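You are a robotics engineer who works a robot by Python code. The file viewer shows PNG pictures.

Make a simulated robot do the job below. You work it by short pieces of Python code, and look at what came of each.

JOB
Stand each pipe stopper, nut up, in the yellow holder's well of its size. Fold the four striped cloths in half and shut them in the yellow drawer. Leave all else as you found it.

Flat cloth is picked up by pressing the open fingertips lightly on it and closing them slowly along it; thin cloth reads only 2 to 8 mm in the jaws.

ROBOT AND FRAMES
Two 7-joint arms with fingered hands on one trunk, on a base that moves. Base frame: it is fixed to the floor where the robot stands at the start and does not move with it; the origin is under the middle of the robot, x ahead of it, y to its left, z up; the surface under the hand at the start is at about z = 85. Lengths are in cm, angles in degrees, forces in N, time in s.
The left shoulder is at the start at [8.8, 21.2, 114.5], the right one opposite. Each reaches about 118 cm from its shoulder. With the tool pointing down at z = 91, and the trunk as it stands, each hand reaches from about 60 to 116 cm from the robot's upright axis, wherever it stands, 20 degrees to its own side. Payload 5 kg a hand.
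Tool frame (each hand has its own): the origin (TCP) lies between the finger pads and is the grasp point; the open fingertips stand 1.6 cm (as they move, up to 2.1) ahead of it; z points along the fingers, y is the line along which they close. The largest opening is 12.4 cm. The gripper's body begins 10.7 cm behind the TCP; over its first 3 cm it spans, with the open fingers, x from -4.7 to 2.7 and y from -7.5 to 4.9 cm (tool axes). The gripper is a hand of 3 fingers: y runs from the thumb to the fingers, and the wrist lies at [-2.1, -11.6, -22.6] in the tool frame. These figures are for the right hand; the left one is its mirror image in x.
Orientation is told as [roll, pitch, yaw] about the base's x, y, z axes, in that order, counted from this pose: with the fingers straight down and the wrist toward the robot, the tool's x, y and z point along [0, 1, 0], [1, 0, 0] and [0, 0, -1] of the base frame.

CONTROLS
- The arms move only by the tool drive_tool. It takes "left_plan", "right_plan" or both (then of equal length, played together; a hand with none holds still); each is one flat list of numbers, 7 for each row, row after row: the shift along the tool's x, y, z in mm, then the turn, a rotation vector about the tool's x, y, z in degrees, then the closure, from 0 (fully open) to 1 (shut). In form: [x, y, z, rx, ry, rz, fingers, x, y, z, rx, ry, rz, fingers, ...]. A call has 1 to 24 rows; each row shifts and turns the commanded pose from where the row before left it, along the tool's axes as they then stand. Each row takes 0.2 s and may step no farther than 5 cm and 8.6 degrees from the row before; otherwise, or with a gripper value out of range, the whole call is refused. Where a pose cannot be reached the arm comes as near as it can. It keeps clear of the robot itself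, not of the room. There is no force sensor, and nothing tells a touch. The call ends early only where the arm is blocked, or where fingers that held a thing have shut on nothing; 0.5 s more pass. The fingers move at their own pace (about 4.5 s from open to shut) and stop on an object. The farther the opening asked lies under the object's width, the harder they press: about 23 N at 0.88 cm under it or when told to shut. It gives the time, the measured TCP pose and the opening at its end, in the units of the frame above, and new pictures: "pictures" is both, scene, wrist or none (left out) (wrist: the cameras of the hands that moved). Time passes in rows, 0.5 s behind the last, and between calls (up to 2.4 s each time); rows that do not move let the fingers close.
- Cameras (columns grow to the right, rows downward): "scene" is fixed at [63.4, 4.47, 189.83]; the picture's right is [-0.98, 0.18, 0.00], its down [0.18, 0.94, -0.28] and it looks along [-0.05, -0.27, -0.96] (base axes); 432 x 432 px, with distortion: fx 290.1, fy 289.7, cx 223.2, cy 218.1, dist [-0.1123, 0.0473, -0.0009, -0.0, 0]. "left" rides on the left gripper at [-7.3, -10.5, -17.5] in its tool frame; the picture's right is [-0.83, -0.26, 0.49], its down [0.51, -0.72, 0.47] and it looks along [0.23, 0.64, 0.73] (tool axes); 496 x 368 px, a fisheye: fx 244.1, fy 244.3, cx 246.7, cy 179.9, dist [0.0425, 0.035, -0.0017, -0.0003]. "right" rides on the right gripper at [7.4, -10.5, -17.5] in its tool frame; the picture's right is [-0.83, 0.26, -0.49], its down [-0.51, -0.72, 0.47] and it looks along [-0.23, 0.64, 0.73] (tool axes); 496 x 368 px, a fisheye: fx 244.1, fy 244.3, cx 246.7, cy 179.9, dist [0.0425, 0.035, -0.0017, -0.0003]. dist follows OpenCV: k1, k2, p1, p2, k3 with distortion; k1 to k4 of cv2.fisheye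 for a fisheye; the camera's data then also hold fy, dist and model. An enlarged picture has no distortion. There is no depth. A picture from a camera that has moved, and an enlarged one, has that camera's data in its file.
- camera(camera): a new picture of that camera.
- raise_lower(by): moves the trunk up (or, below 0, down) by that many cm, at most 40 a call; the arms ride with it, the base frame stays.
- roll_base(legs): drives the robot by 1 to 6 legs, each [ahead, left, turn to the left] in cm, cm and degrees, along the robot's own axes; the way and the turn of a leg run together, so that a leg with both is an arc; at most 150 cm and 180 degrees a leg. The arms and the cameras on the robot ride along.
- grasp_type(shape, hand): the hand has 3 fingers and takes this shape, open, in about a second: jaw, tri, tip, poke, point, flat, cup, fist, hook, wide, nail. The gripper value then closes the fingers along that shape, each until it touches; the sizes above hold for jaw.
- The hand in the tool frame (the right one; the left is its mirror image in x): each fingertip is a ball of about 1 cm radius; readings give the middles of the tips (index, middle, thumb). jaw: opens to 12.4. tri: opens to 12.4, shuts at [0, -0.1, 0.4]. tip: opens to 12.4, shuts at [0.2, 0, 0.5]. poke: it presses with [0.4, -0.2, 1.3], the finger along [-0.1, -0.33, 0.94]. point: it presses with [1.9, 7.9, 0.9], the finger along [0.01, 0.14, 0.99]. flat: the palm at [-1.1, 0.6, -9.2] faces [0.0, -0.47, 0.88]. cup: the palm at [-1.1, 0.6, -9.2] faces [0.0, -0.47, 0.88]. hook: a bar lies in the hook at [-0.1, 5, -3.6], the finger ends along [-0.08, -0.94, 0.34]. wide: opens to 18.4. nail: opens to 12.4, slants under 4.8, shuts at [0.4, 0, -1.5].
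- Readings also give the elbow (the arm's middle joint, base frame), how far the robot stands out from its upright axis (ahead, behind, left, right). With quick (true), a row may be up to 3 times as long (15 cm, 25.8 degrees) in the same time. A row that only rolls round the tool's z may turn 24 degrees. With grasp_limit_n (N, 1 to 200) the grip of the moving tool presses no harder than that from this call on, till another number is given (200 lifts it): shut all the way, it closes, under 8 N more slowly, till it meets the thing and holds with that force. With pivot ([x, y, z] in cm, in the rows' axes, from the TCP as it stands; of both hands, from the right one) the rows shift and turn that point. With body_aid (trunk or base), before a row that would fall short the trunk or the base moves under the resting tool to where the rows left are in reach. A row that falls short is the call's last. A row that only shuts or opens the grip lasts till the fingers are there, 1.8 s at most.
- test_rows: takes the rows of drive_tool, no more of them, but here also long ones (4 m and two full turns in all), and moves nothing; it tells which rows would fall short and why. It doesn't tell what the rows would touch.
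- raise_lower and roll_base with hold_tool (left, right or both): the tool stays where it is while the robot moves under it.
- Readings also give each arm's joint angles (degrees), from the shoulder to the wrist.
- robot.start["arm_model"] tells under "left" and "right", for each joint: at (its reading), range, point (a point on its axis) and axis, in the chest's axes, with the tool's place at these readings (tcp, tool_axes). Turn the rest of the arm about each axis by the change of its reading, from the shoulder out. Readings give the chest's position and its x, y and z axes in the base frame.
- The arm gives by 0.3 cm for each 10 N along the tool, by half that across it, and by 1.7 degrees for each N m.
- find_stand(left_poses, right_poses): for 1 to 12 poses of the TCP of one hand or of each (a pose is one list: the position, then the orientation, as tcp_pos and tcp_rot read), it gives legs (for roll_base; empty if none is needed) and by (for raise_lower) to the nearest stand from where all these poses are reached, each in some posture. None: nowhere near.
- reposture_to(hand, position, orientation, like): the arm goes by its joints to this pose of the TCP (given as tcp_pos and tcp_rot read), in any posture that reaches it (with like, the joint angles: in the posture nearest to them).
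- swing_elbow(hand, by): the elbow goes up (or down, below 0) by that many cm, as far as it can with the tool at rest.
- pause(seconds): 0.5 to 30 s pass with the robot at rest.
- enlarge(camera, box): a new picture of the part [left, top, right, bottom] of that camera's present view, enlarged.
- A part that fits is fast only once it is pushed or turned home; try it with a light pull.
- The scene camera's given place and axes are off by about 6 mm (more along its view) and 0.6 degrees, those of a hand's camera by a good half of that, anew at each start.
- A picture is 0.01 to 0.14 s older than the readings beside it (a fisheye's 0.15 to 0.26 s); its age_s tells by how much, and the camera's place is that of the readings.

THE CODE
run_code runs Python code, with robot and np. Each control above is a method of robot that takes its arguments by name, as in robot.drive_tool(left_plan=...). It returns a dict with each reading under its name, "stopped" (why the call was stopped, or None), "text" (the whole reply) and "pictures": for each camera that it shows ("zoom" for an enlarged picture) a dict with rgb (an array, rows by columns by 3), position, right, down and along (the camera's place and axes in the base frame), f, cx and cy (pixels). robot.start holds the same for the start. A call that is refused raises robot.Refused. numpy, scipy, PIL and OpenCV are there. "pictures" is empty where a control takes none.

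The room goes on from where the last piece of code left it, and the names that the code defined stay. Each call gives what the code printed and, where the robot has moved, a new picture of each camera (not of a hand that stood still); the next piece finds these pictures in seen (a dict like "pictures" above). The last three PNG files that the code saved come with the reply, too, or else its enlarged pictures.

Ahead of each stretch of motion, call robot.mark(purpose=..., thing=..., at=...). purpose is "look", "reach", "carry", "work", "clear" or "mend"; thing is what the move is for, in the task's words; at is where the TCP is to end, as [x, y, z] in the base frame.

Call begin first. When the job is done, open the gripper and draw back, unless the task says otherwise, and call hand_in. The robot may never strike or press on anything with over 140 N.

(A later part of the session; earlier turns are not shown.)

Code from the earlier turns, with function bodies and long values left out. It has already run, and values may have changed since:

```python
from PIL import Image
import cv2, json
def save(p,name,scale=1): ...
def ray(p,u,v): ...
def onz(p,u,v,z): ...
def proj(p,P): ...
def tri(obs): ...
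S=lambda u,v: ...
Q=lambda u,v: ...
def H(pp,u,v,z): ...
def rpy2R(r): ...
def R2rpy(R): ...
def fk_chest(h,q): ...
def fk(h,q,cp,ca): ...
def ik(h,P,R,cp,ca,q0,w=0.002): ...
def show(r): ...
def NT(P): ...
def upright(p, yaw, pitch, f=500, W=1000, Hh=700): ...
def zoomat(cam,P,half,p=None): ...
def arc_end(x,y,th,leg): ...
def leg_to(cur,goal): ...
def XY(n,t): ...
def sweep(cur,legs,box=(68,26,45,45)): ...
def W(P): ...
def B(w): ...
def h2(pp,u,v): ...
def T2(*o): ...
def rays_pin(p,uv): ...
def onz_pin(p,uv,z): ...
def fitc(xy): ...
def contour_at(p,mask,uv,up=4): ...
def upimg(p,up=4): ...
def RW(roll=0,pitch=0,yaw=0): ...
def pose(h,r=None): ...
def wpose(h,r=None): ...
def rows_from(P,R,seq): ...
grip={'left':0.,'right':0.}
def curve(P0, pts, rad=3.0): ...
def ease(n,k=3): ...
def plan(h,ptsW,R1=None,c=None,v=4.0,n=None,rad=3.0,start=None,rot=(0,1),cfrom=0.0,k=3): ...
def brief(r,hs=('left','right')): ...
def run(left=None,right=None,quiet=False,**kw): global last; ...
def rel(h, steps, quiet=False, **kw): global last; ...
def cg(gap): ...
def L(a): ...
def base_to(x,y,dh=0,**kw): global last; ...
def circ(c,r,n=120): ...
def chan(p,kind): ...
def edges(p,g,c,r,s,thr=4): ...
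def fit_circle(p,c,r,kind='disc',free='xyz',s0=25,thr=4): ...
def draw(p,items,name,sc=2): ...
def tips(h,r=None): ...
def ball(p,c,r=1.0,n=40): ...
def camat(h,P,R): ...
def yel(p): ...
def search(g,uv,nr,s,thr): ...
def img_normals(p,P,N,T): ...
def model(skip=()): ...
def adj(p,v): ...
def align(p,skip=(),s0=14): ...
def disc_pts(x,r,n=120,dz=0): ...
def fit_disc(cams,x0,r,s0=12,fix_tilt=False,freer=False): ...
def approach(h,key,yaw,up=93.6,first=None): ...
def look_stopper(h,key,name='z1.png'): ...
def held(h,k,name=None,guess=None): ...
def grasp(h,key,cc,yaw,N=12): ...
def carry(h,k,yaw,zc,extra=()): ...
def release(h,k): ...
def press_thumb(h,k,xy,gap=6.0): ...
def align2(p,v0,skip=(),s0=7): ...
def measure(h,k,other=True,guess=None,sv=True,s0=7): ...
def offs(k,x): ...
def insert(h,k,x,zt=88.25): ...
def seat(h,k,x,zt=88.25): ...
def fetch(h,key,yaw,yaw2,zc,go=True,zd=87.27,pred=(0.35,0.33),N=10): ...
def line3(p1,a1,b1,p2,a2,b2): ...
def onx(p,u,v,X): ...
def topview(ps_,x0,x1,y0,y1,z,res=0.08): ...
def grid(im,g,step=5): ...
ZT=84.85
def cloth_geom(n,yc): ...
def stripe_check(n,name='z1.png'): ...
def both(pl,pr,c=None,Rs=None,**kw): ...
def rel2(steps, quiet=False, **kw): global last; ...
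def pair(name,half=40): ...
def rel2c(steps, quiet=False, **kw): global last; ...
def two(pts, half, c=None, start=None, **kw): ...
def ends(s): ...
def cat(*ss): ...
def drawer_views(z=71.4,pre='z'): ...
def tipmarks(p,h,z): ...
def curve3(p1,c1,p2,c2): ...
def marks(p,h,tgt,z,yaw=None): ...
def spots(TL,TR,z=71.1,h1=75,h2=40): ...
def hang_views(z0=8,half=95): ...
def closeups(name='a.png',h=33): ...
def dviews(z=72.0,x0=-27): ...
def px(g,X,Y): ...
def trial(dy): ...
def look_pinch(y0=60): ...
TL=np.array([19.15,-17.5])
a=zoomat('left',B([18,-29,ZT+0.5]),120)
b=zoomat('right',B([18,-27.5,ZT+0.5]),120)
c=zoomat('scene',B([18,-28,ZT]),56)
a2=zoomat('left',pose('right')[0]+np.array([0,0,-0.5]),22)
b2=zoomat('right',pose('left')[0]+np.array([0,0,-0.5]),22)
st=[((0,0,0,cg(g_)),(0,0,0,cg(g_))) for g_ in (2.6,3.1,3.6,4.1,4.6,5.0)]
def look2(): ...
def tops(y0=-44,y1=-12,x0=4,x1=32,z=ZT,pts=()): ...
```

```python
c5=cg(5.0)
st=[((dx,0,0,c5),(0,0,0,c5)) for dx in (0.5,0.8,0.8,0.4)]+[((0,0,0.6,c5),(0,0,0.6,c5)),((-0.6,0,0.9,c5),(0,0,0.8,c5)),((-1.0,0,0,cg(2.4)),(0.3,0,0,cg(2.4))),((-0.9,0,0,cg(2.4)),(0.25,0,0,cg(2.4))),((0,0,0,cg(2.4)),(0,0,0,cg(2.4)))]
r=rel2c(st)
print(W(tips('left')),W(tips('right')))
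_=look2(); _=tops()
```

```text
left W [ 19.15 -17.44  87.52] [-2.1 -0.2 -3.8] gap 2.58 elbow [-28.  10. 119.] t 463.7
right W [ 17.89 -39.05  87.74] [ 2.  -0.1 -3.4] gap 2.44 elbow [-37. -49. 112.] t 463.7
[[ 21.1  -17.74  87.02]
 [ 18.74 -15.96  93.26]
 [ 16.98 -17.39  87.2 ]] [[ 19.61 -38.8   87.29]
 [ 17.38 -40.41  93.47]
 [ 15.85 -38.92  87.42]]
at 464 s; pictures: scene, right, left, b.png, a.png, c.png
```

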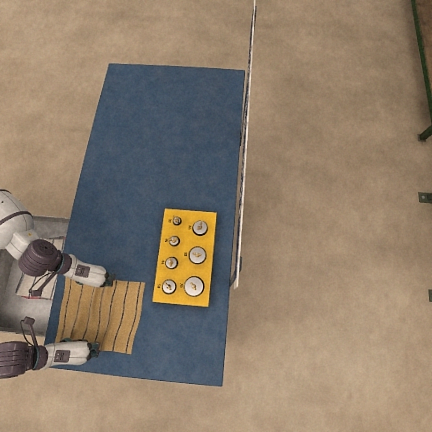

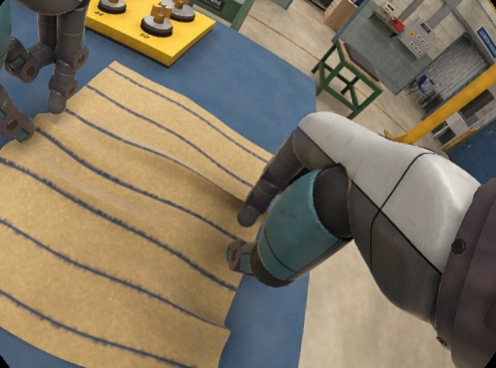

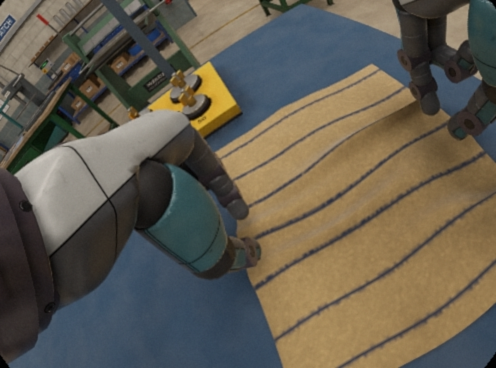

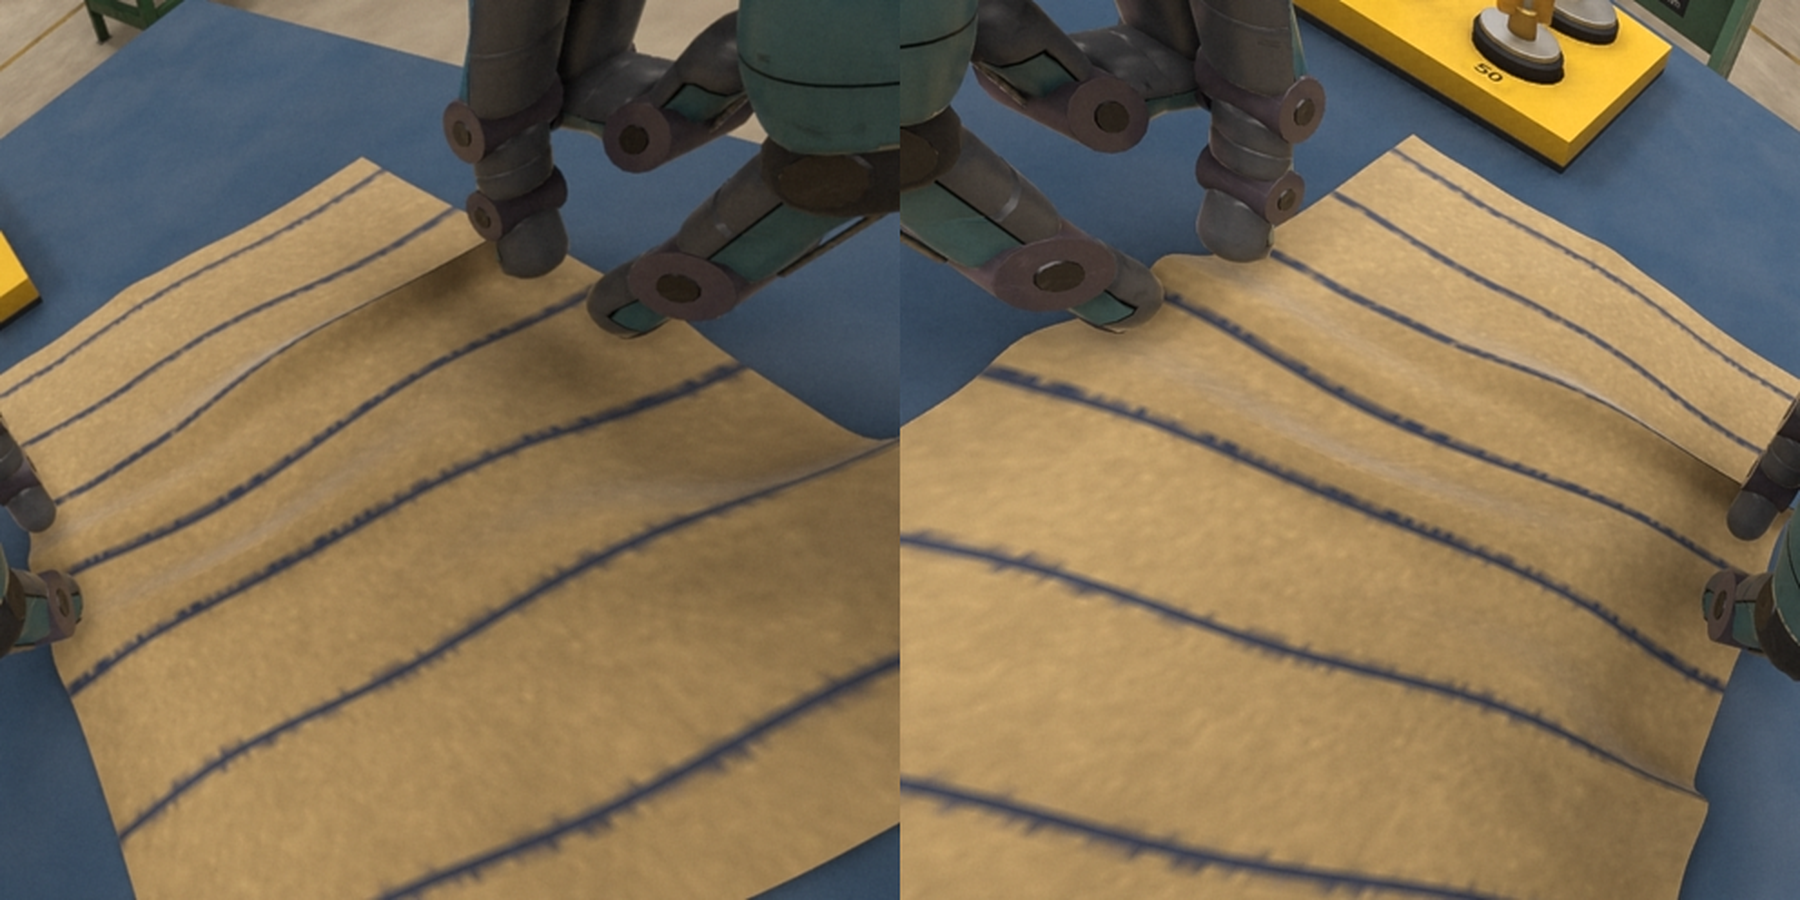

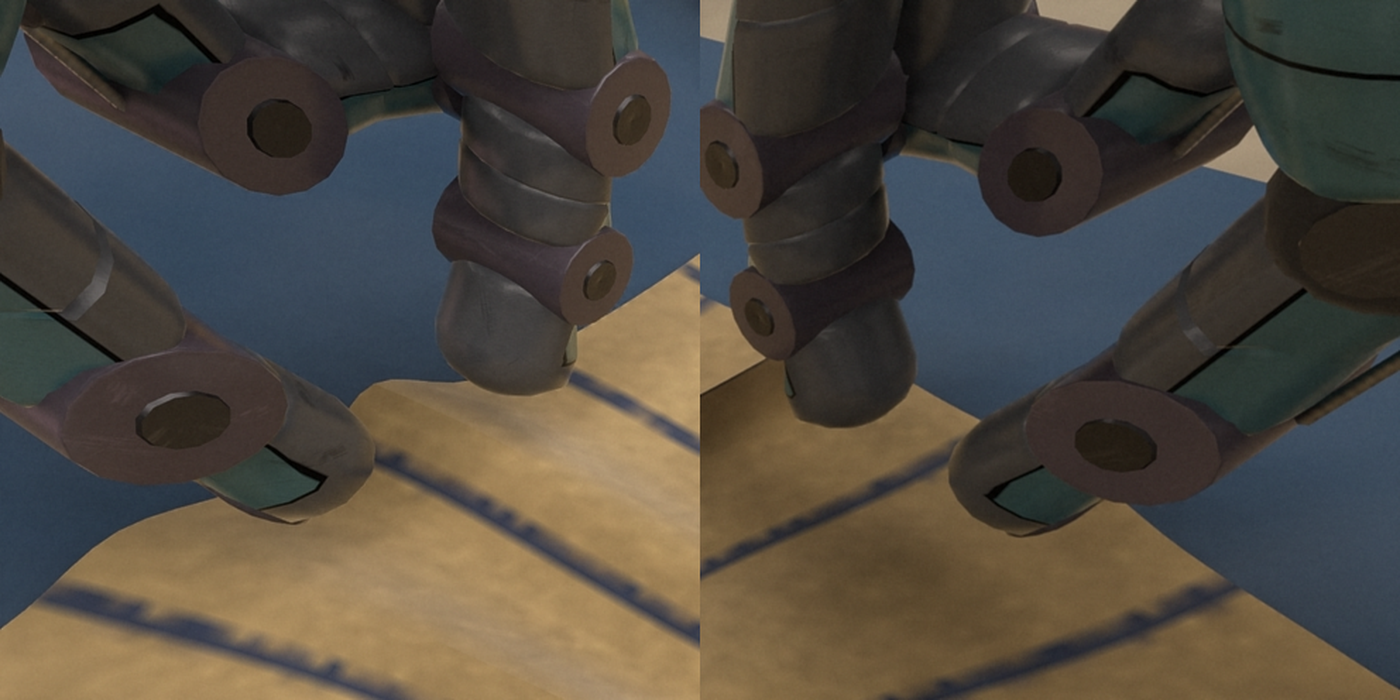

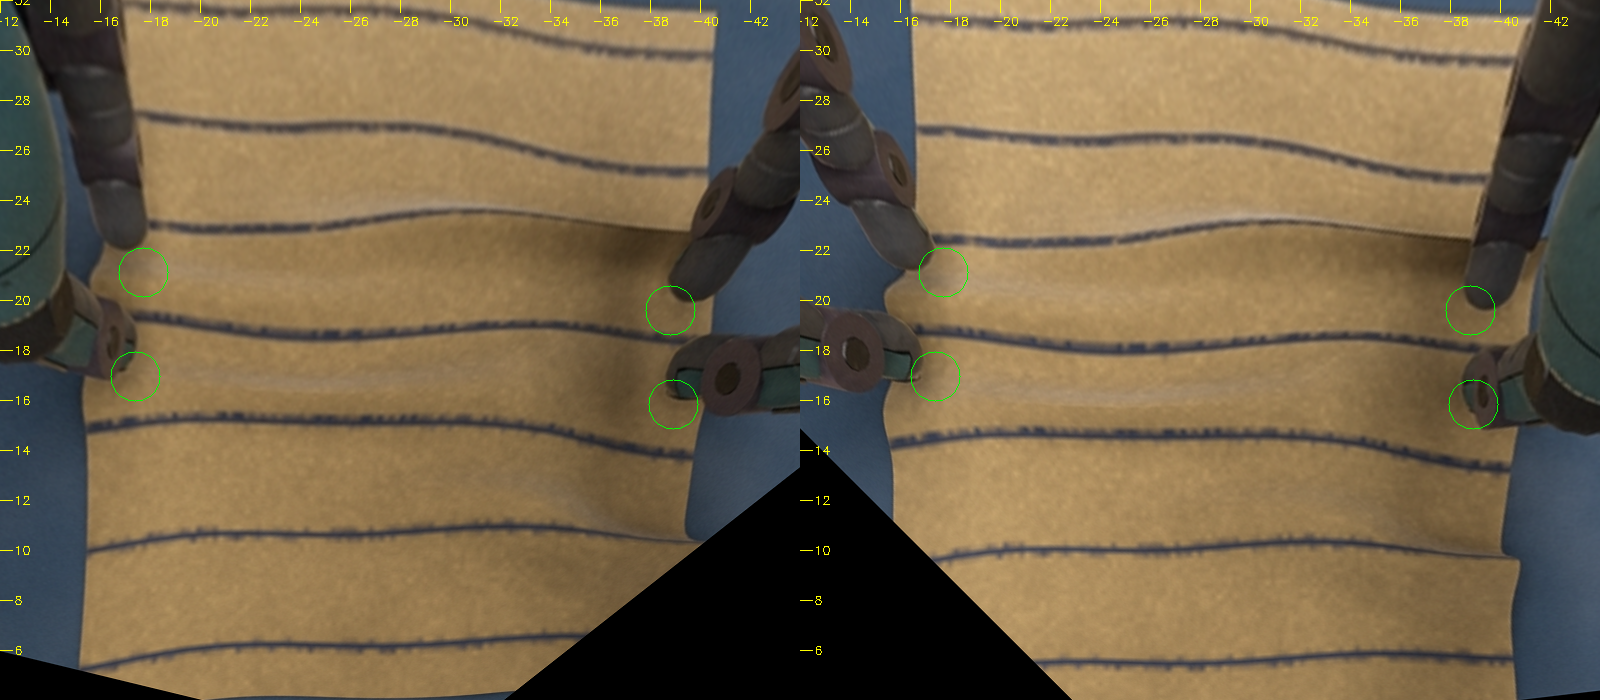

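```python
robot.mark(purpose='work',thing='tan striped cloth',at=L(B([19.15,-17.5,86.1])))
c_=cg(2.4)
st=[((0,0,-0.9,c_),(0.1,-0.05,-0.8,c_)),((0,0,-0.6,c_),(0,0,-0.6,c_)),((0,0,0,c_),(0,0,0,c_))]+[((0,0,0,cg(g_)),(0,0,0,cg(g_))) for g_ in (2.0,1.6,1.25)]
r=rel2c(st)
print(W(tips('left')),W(tips('right')))
_=look2()
```

```text
left W [ 19.17 -17.46  86.2 ] [-2.1 -0.2 -3.8] gap 1.04 elbow [-29.   9. 119.] t 466.3
right W [ 17.9  -39.1   86.44] [ 2.  -0.1 -3.4] gap 0.95 elbow [-37. -49. 112.] t 466.3
[[ 20.07 -17.99  85.8 ]
 [ 18.97 -15.88  93.21]
 [ 18.02 -17.49  85.99]] [[ 19.15 -38.9   86.07]
 [ 17.41 -40.54  93.16]
 [ 16.76 -39.12  86.05]]
at 466 s; pictures: scene, right, left, b.png, c.png, a.png
```

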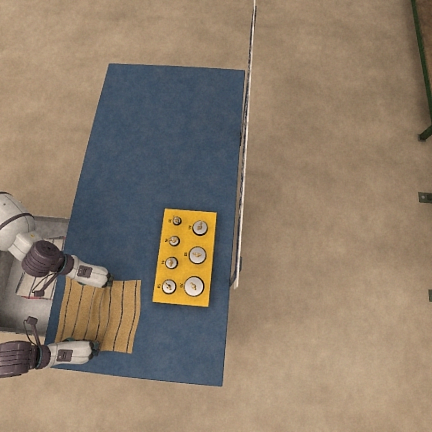

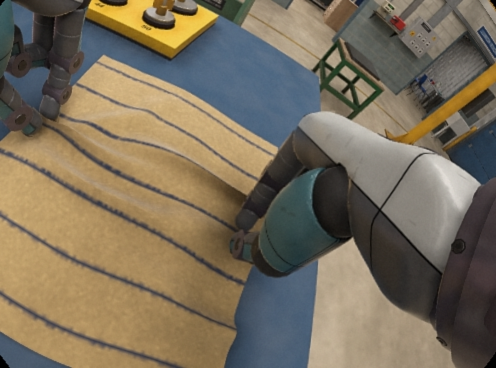

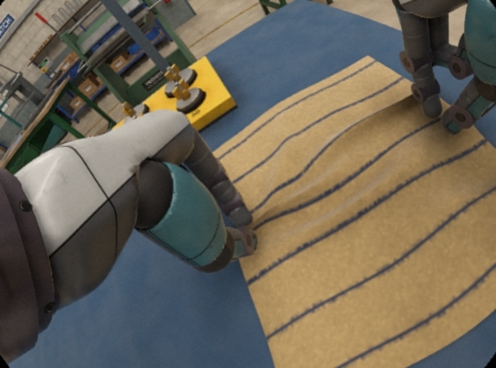

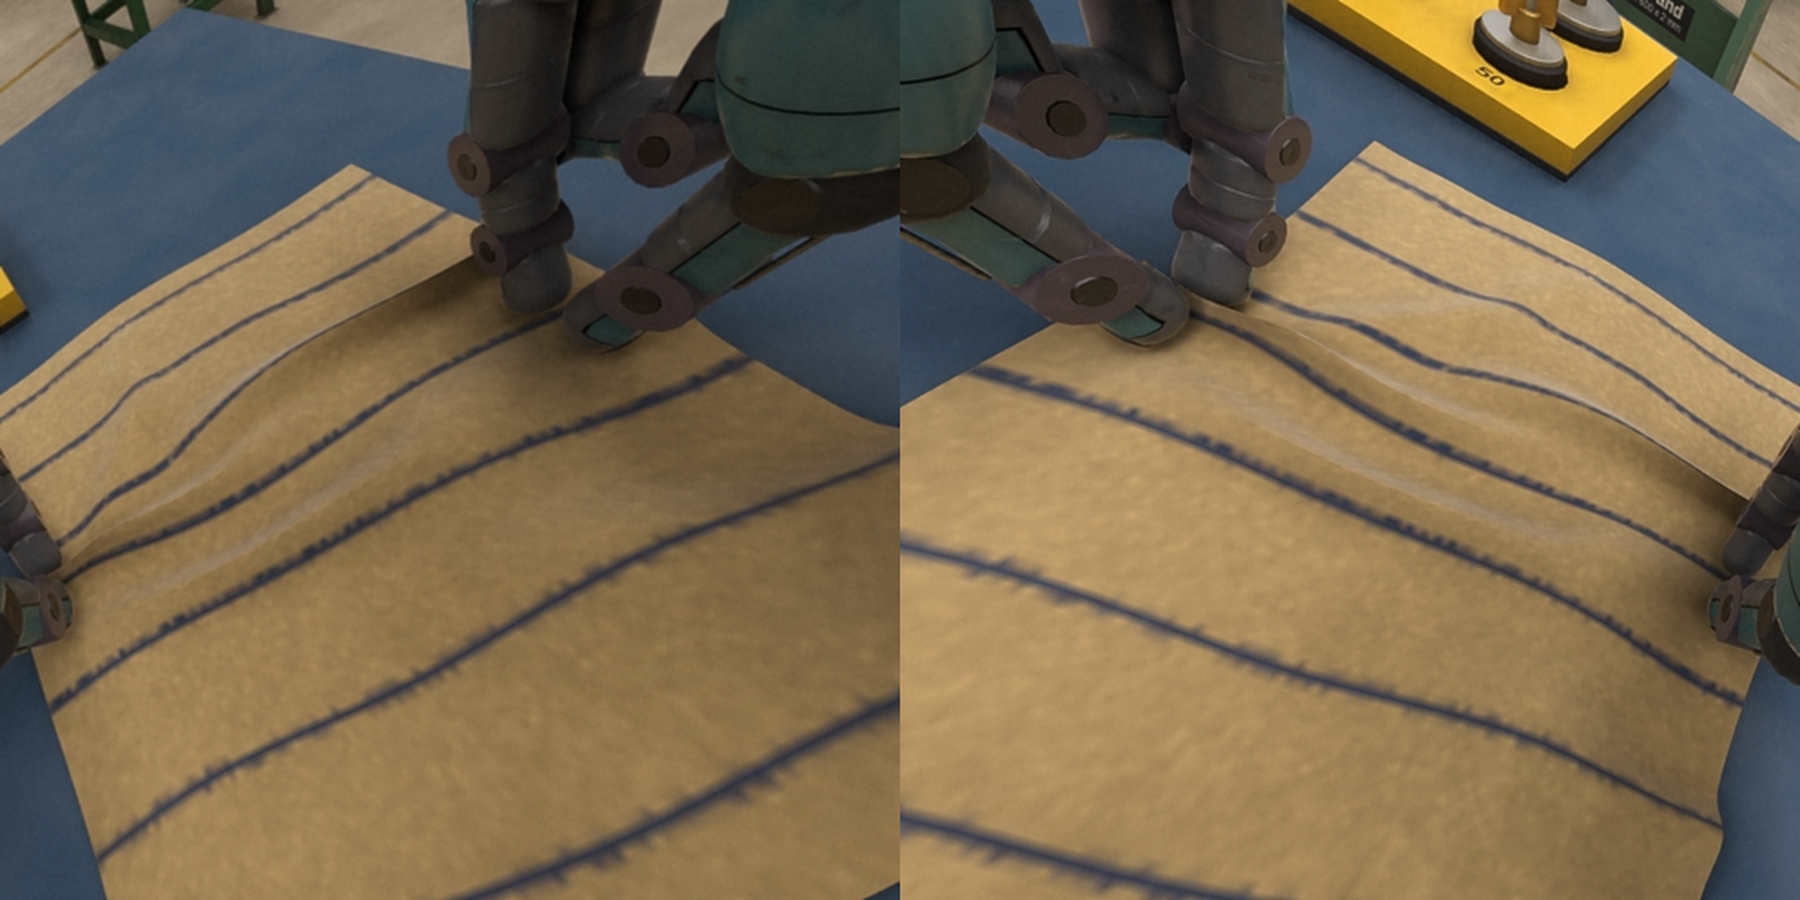

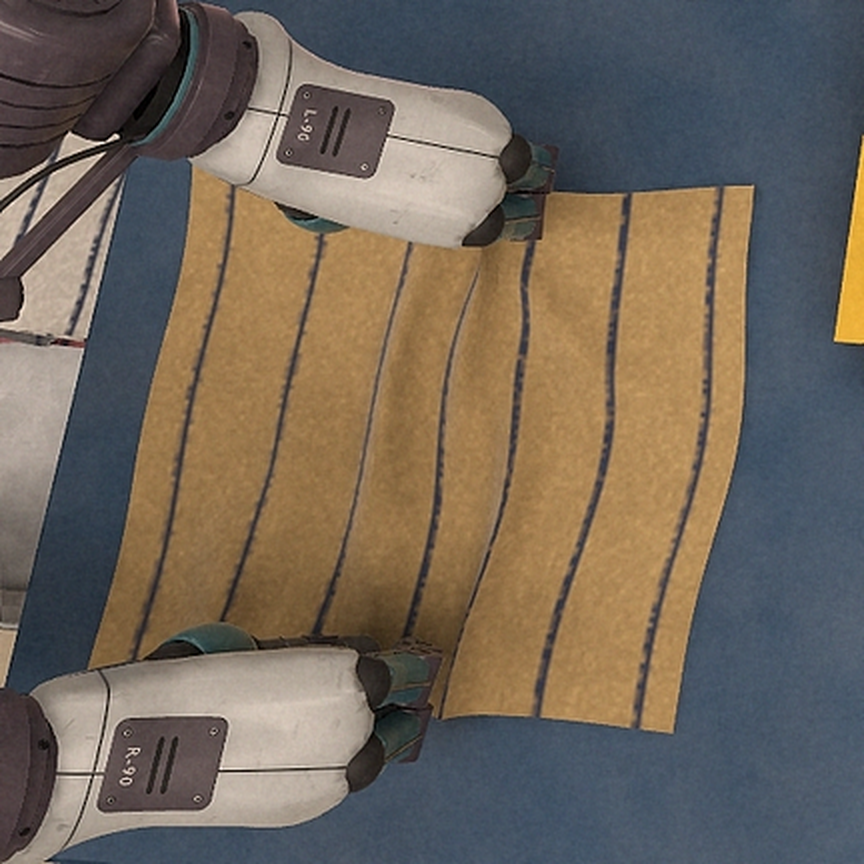

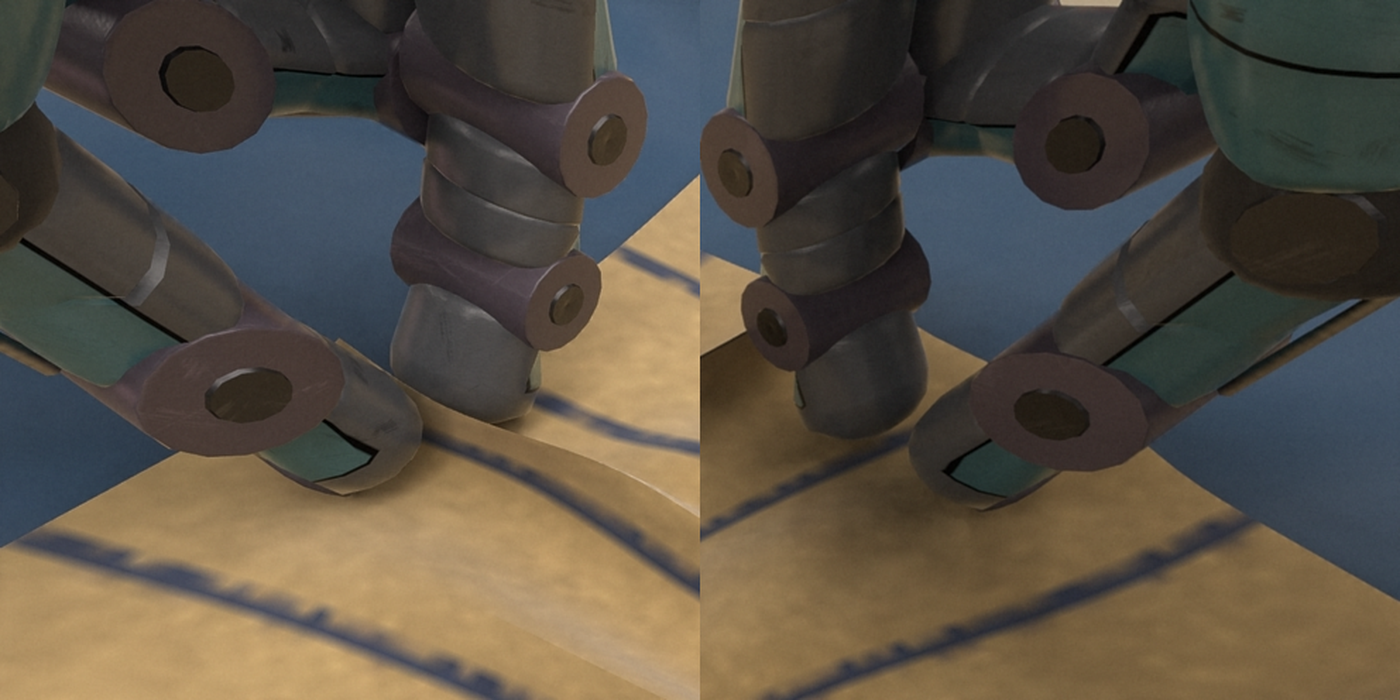

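```python
_=tops(x0=8,x1=30)
c=zoomat('scene',B([18,-39,ZT]),18); save(c,'a.png',2)
```

```text
at 466 s; pictures: c.png, a.png
```

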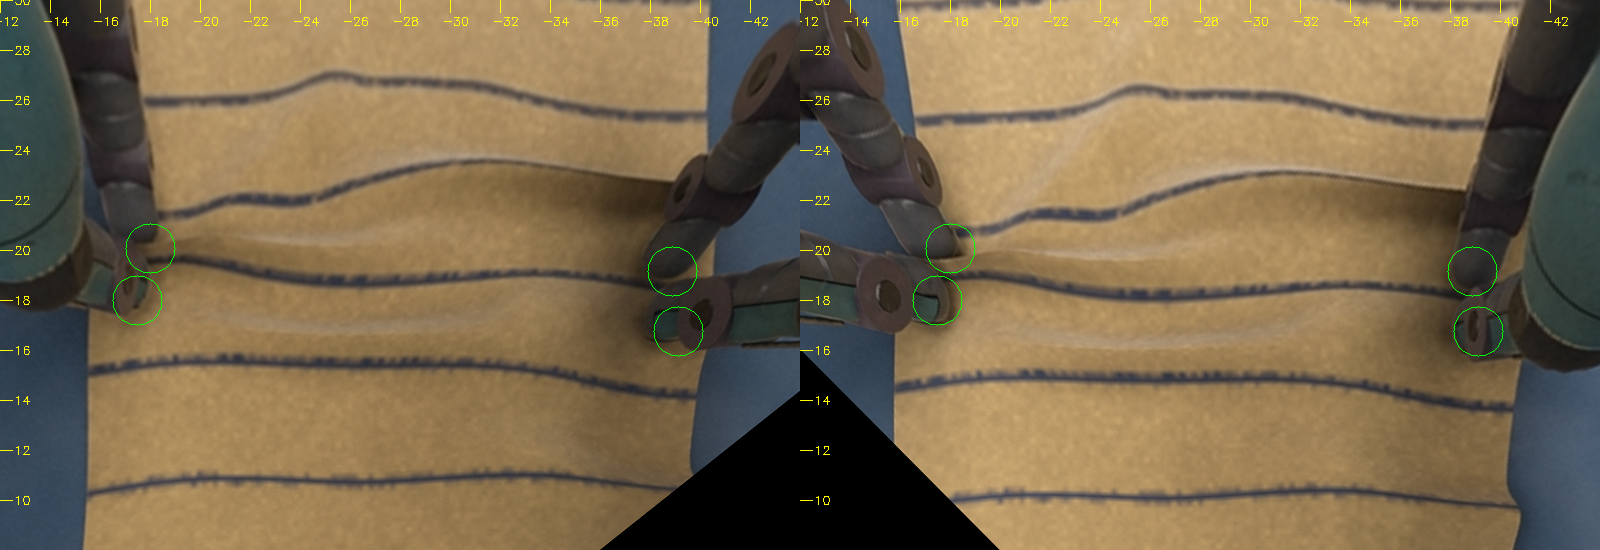

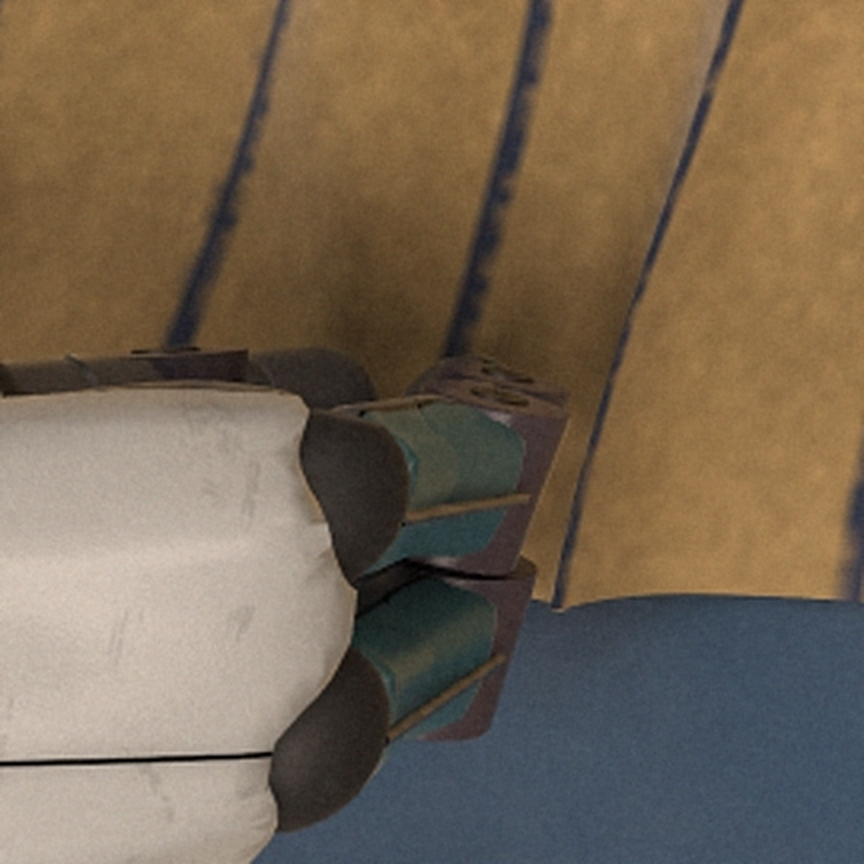

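```python
r=rel('left',[(0,0,-0.1,cg(0.8)),(0,0,0,1.0),(0,0,0,1.0)],grasp_limit_n=14)
cr=grip['right']
st=[((0,0,0.7,1.0),(0,0,0.7,cr)),((0,0,0.9,1.0),(0,0,0.8,cr)),((0,0,0.9,1.0),(0,0,0,cg(3.3))),((0,0,0.5,1.0),(0,0,0,cg(3.3))),((0,0,0,1.0),(0,0,0,cg(3.3)))]
r=rel2c(st)
print(W(tips('left')),W(tips('right')))
_=look2(); _=tops(x0=8,x1=30)
```

```text
left W [ 19.15 -17.45  86.18] [-2.1 -0.2 -3.8] gap 0.87 elbow [-29.   9. 119.] t 467.2
left W [ 19.17 -17.44  88.98] [-2.  -0.2 -3.7] gap 0.84 elbow [-28.  11. 120.] t 468.7
right W [ 17.96 -39.14  87.86] [ 2.  -0.1 -3.4] gap 3.16 elbow [-37. -49. 112.] t 468.7
[[ 20.04 -17.88  88.57]
 [ 18.96 -15.87  95.99]
 [ 18.06 -17.49  88.79]] [[ 20.58 -39.04  87.42]
 [ 17.44 -40.62  93.37]
 [ 15.27 -38.89  87.47]]
at 469 s; pictures: scene, right, left, b.png, a.png, c.png
```

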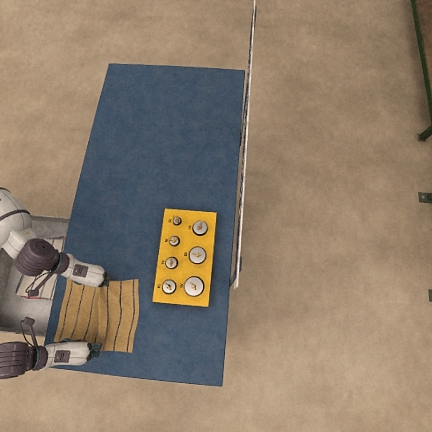

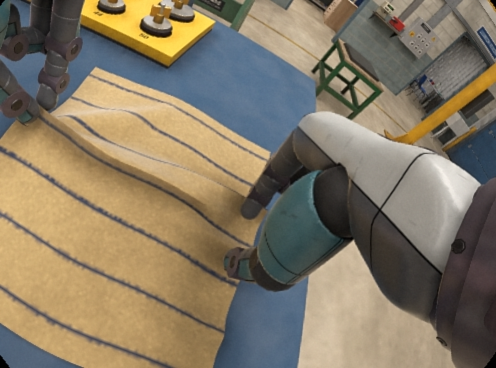

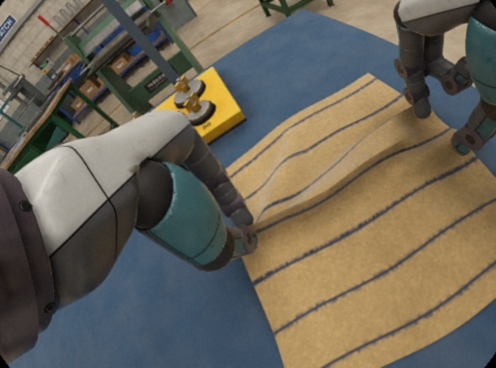

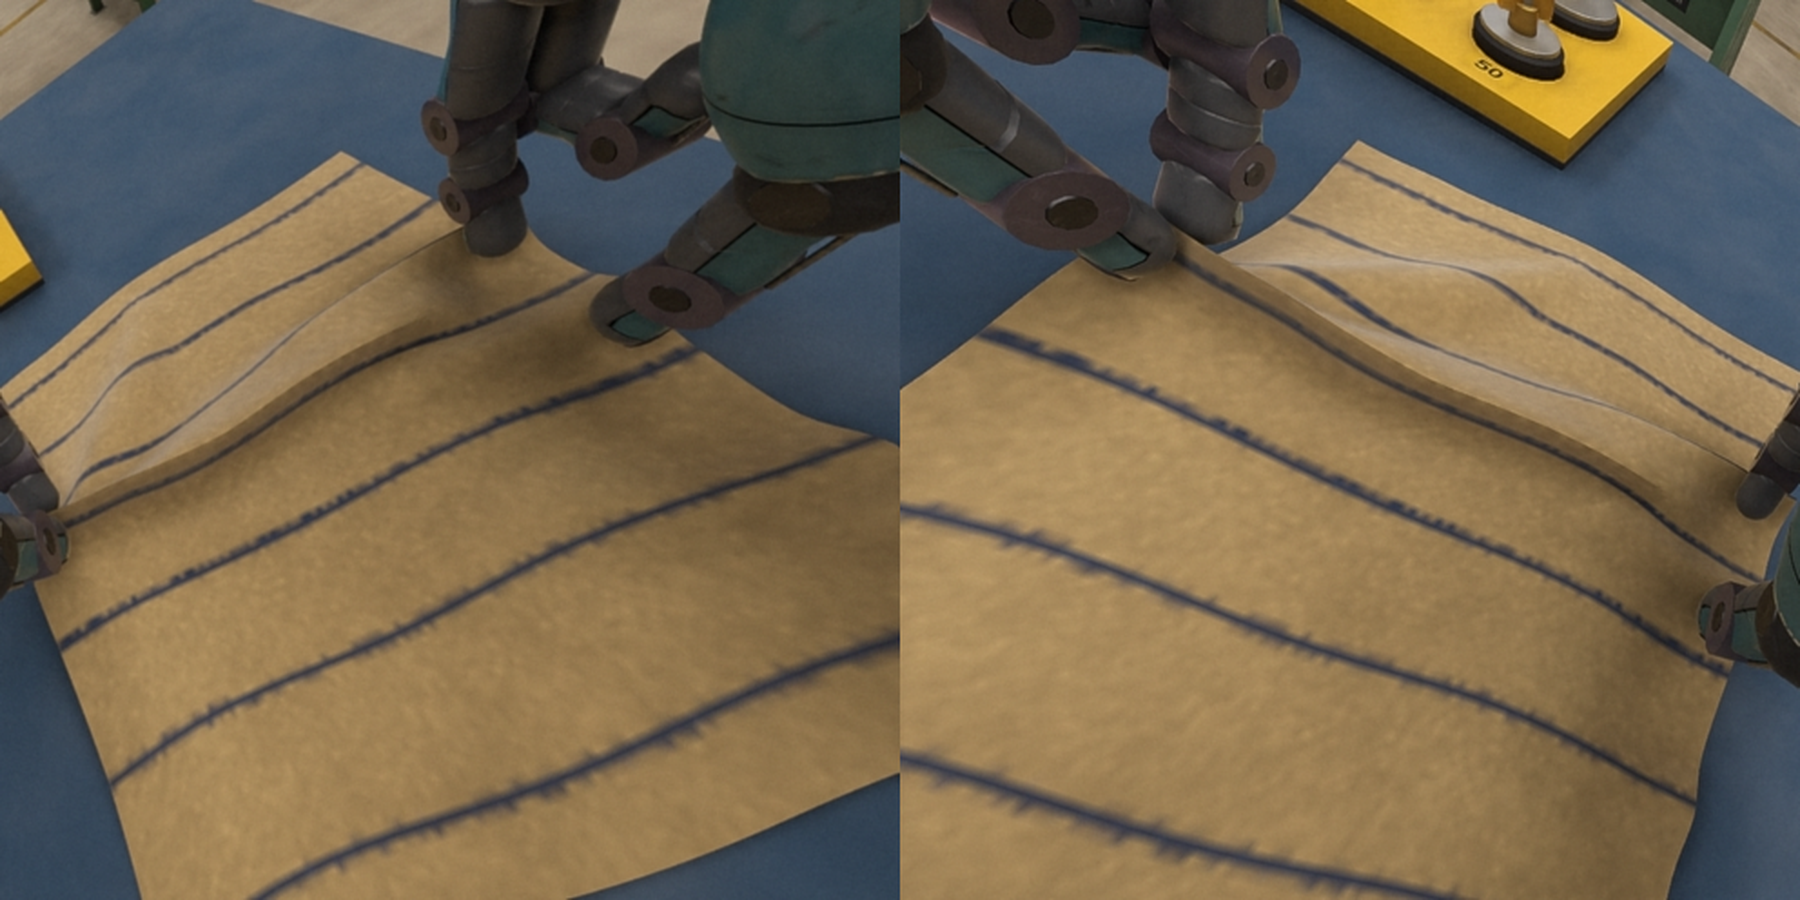

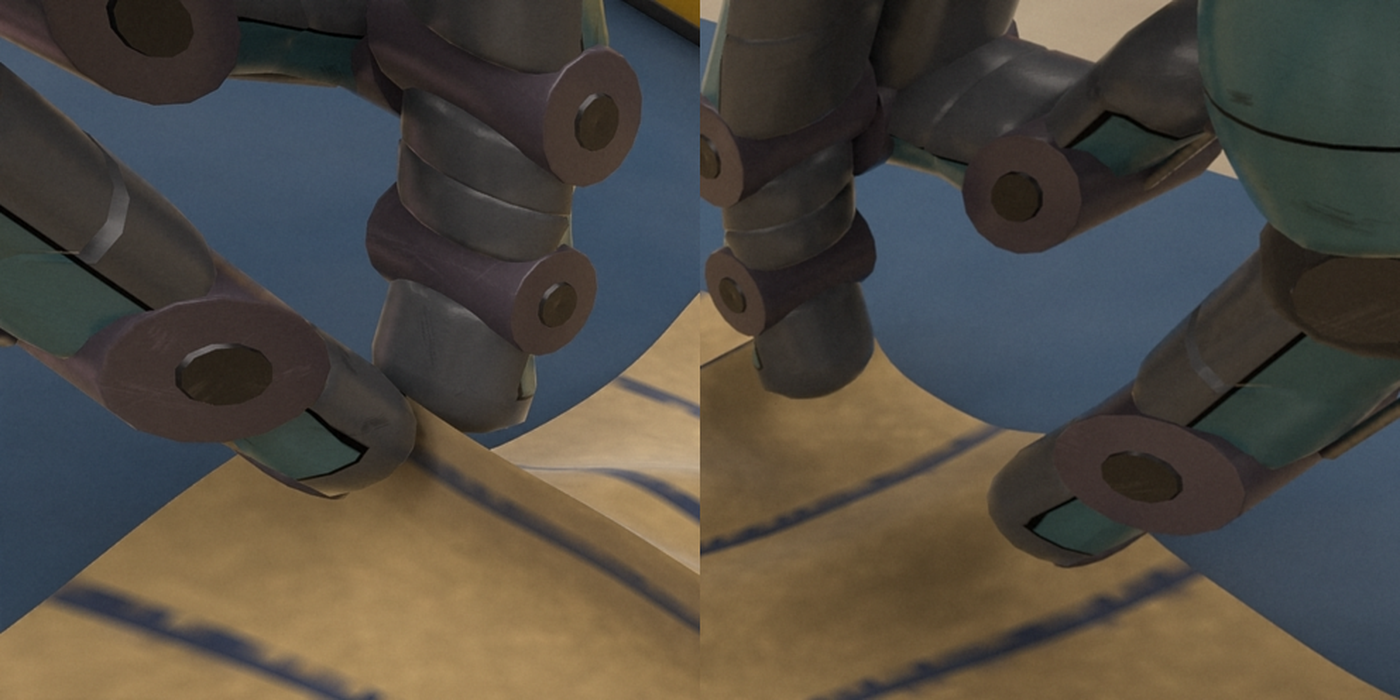

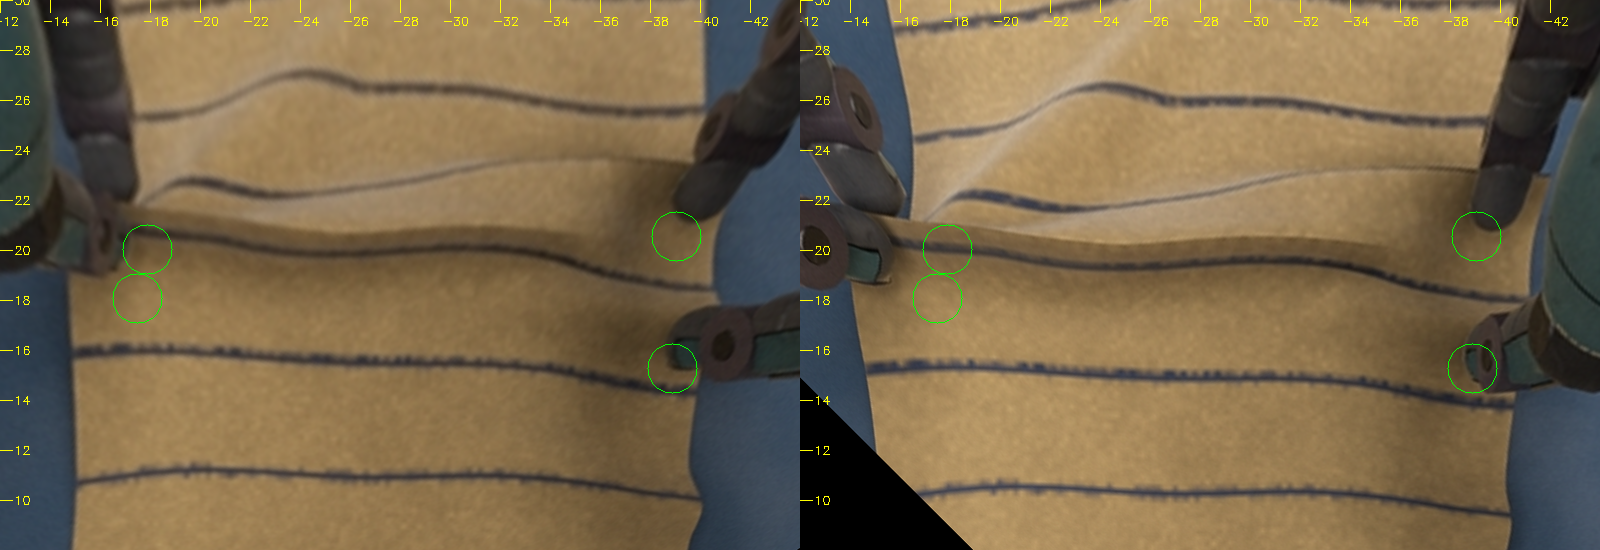

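```python
robot.mark(purpose='work',thing='tan striped cloth',at=L(B([17.8,-38.8,86.2])))
c_=cg(3.3)
r=rel('right',[(-0.15,0.3,-0.9,c_),(0,0,-0.75,c_),(0,0,0,c_)]+[(0,0,0,cg(g_)) for g_ in (2.9,2.5,2.1)],grasp_limit_n=200)
print(W(tips('left')),W(tips('right')))
_=look2()
```

```text
right W [ 17.75 -38.78  86.29] [ 2.  -0.1 -3.4] gap 1.79 elbow [-38. -49. 112.] t 470.6
[[ 20.   -17.88  88.53]
 [ 18.92 -15.86  95.95]
 [ 18.02 -17.49  88.75]] [[ 18.93 -38.42  86.11]
 [ 17.16 -40.08  93.11]
 [ 16.74 -38.63  86.27]]
at 471 s; pictures: scene, right, b.png, c.png, a.png
```

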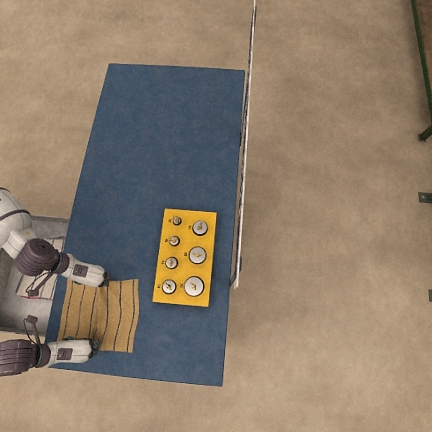

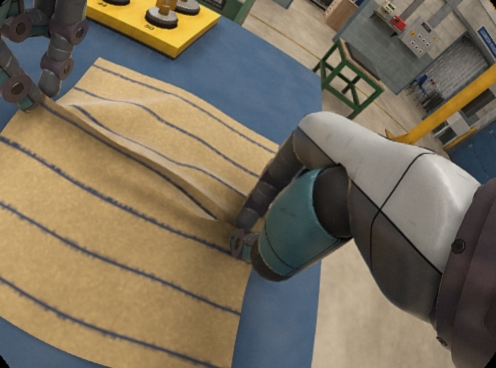

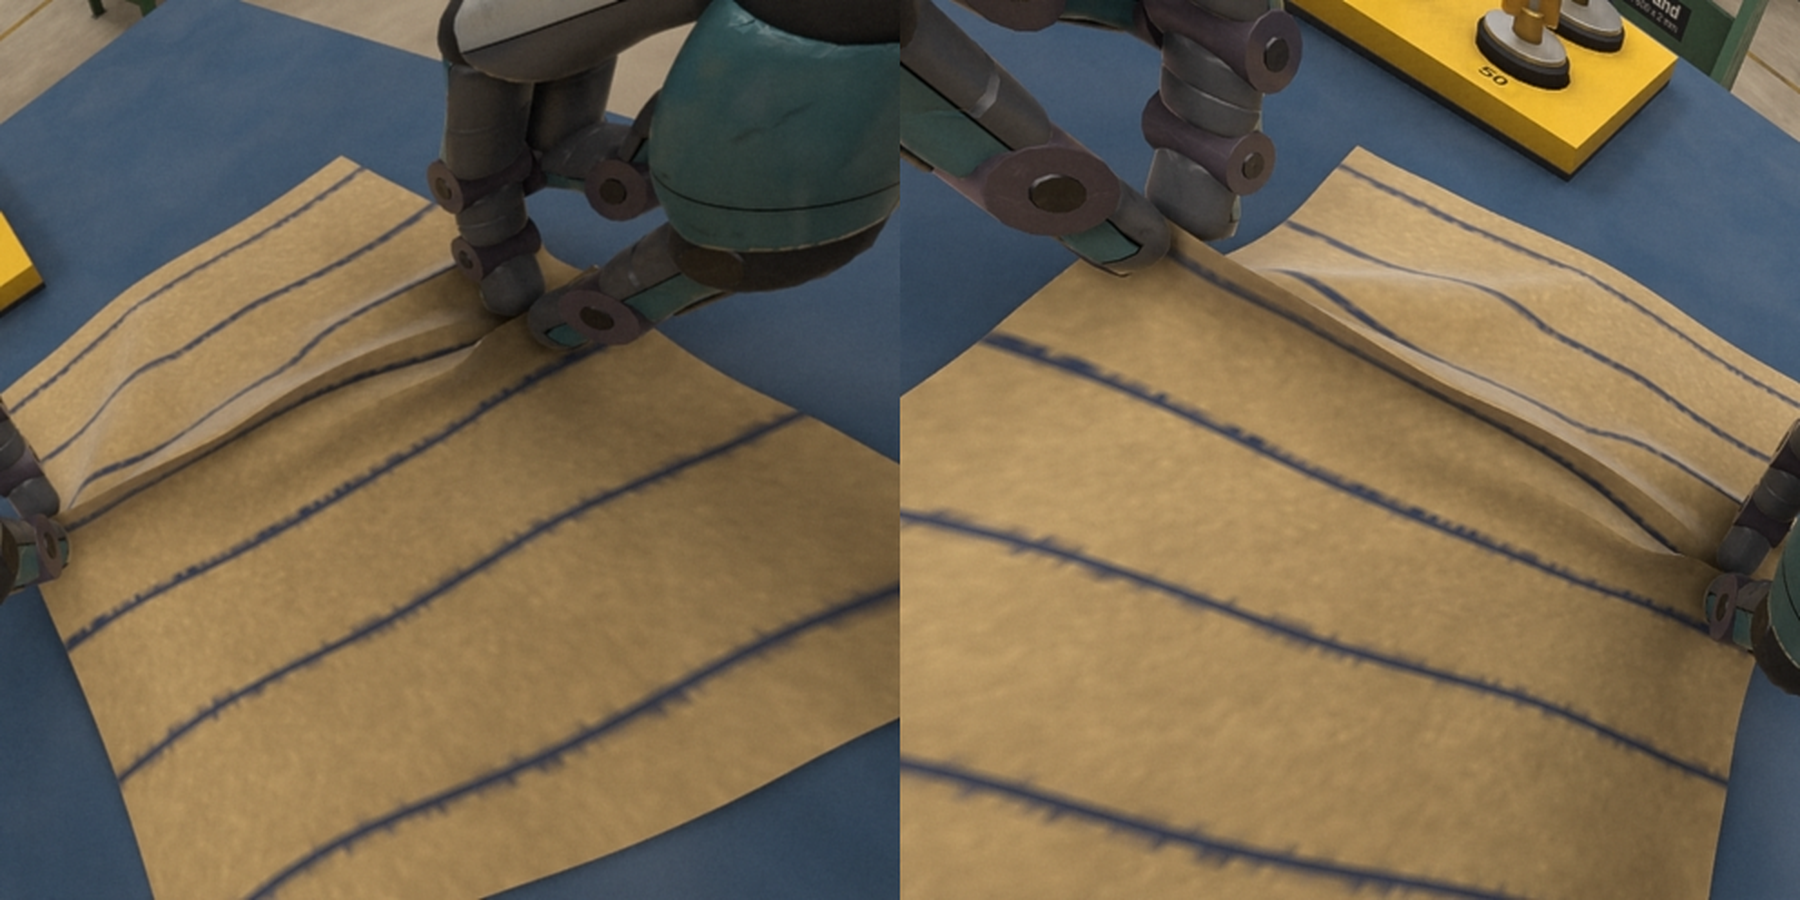

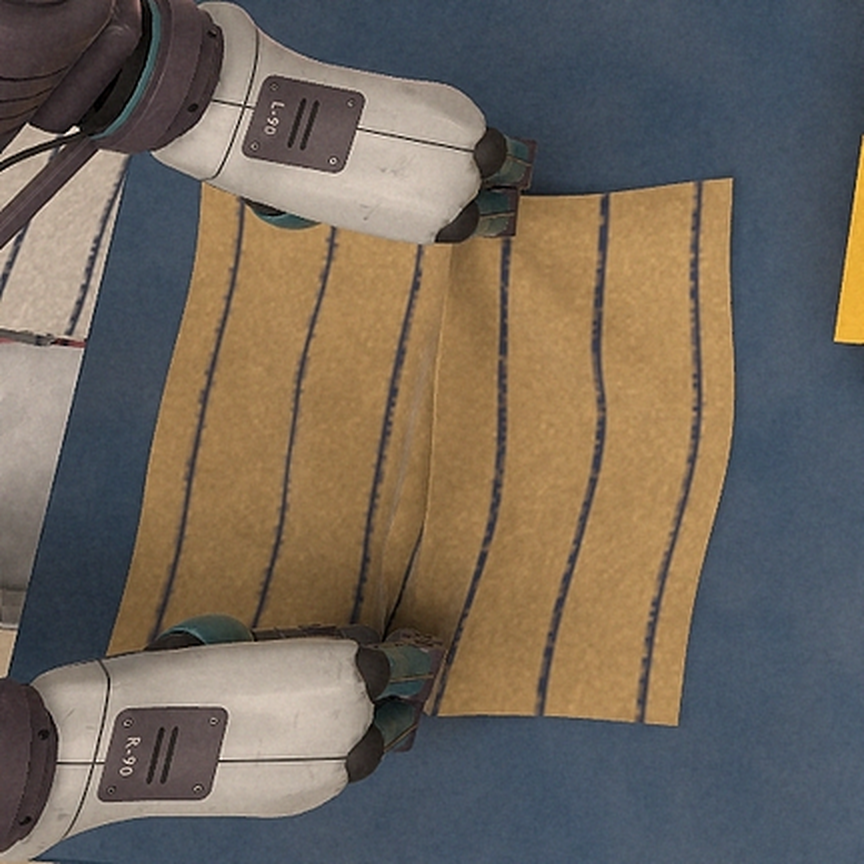

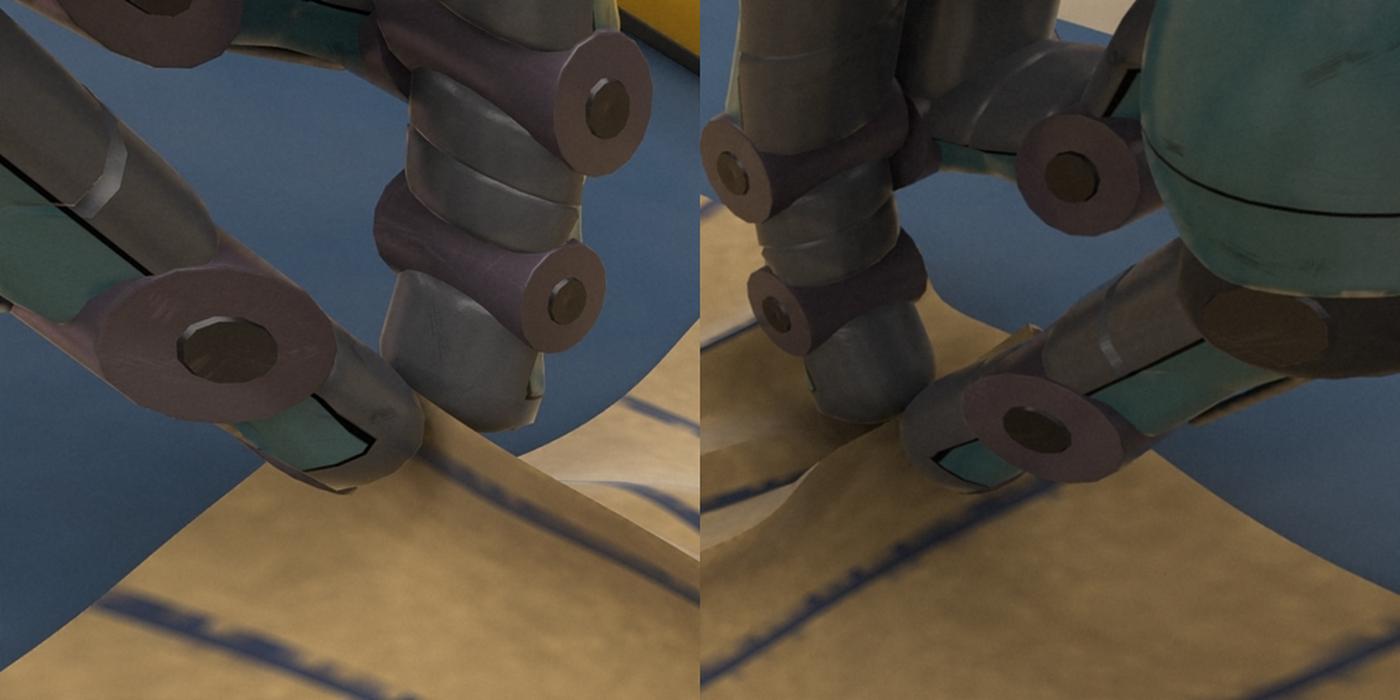

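```python
robot.mark(purpose='mend',thing='tan striped cloth',at=L(B([17.8,-38.8,87.8])))
cr=grip['right']
r=rel('right',[(0,0,0.5,cg(2.6)),(0,0,0.9,cg(3.0)),(0,0,0.7,cg(4.0)),(0,0,0,cg(4.0)),(0,0,0,cg(4.0))])
print(W(tips('left')),W(tips('right')))
_=look2(); a,b=tops(x0=8,x1=30)
```

```text
right W [ 17.84 -38.76  88.25] [ 2.  -0.1 -3.4] gap 3.92 elbow [-37. -49. 112.] t 472.1
[[ 20.03 -17.9   88.51]
 [ 18.95 -15.88  95.93]
 [ 18.05 -17.51  88.73]] [[ 20.85 -38.78  87.72]
 [ 17.2  -40.23  93.82]
 [ 14.8  -38.69  88.  ]]
at 472 s; pictures: scene, right, b.png, a.png, c.png
```

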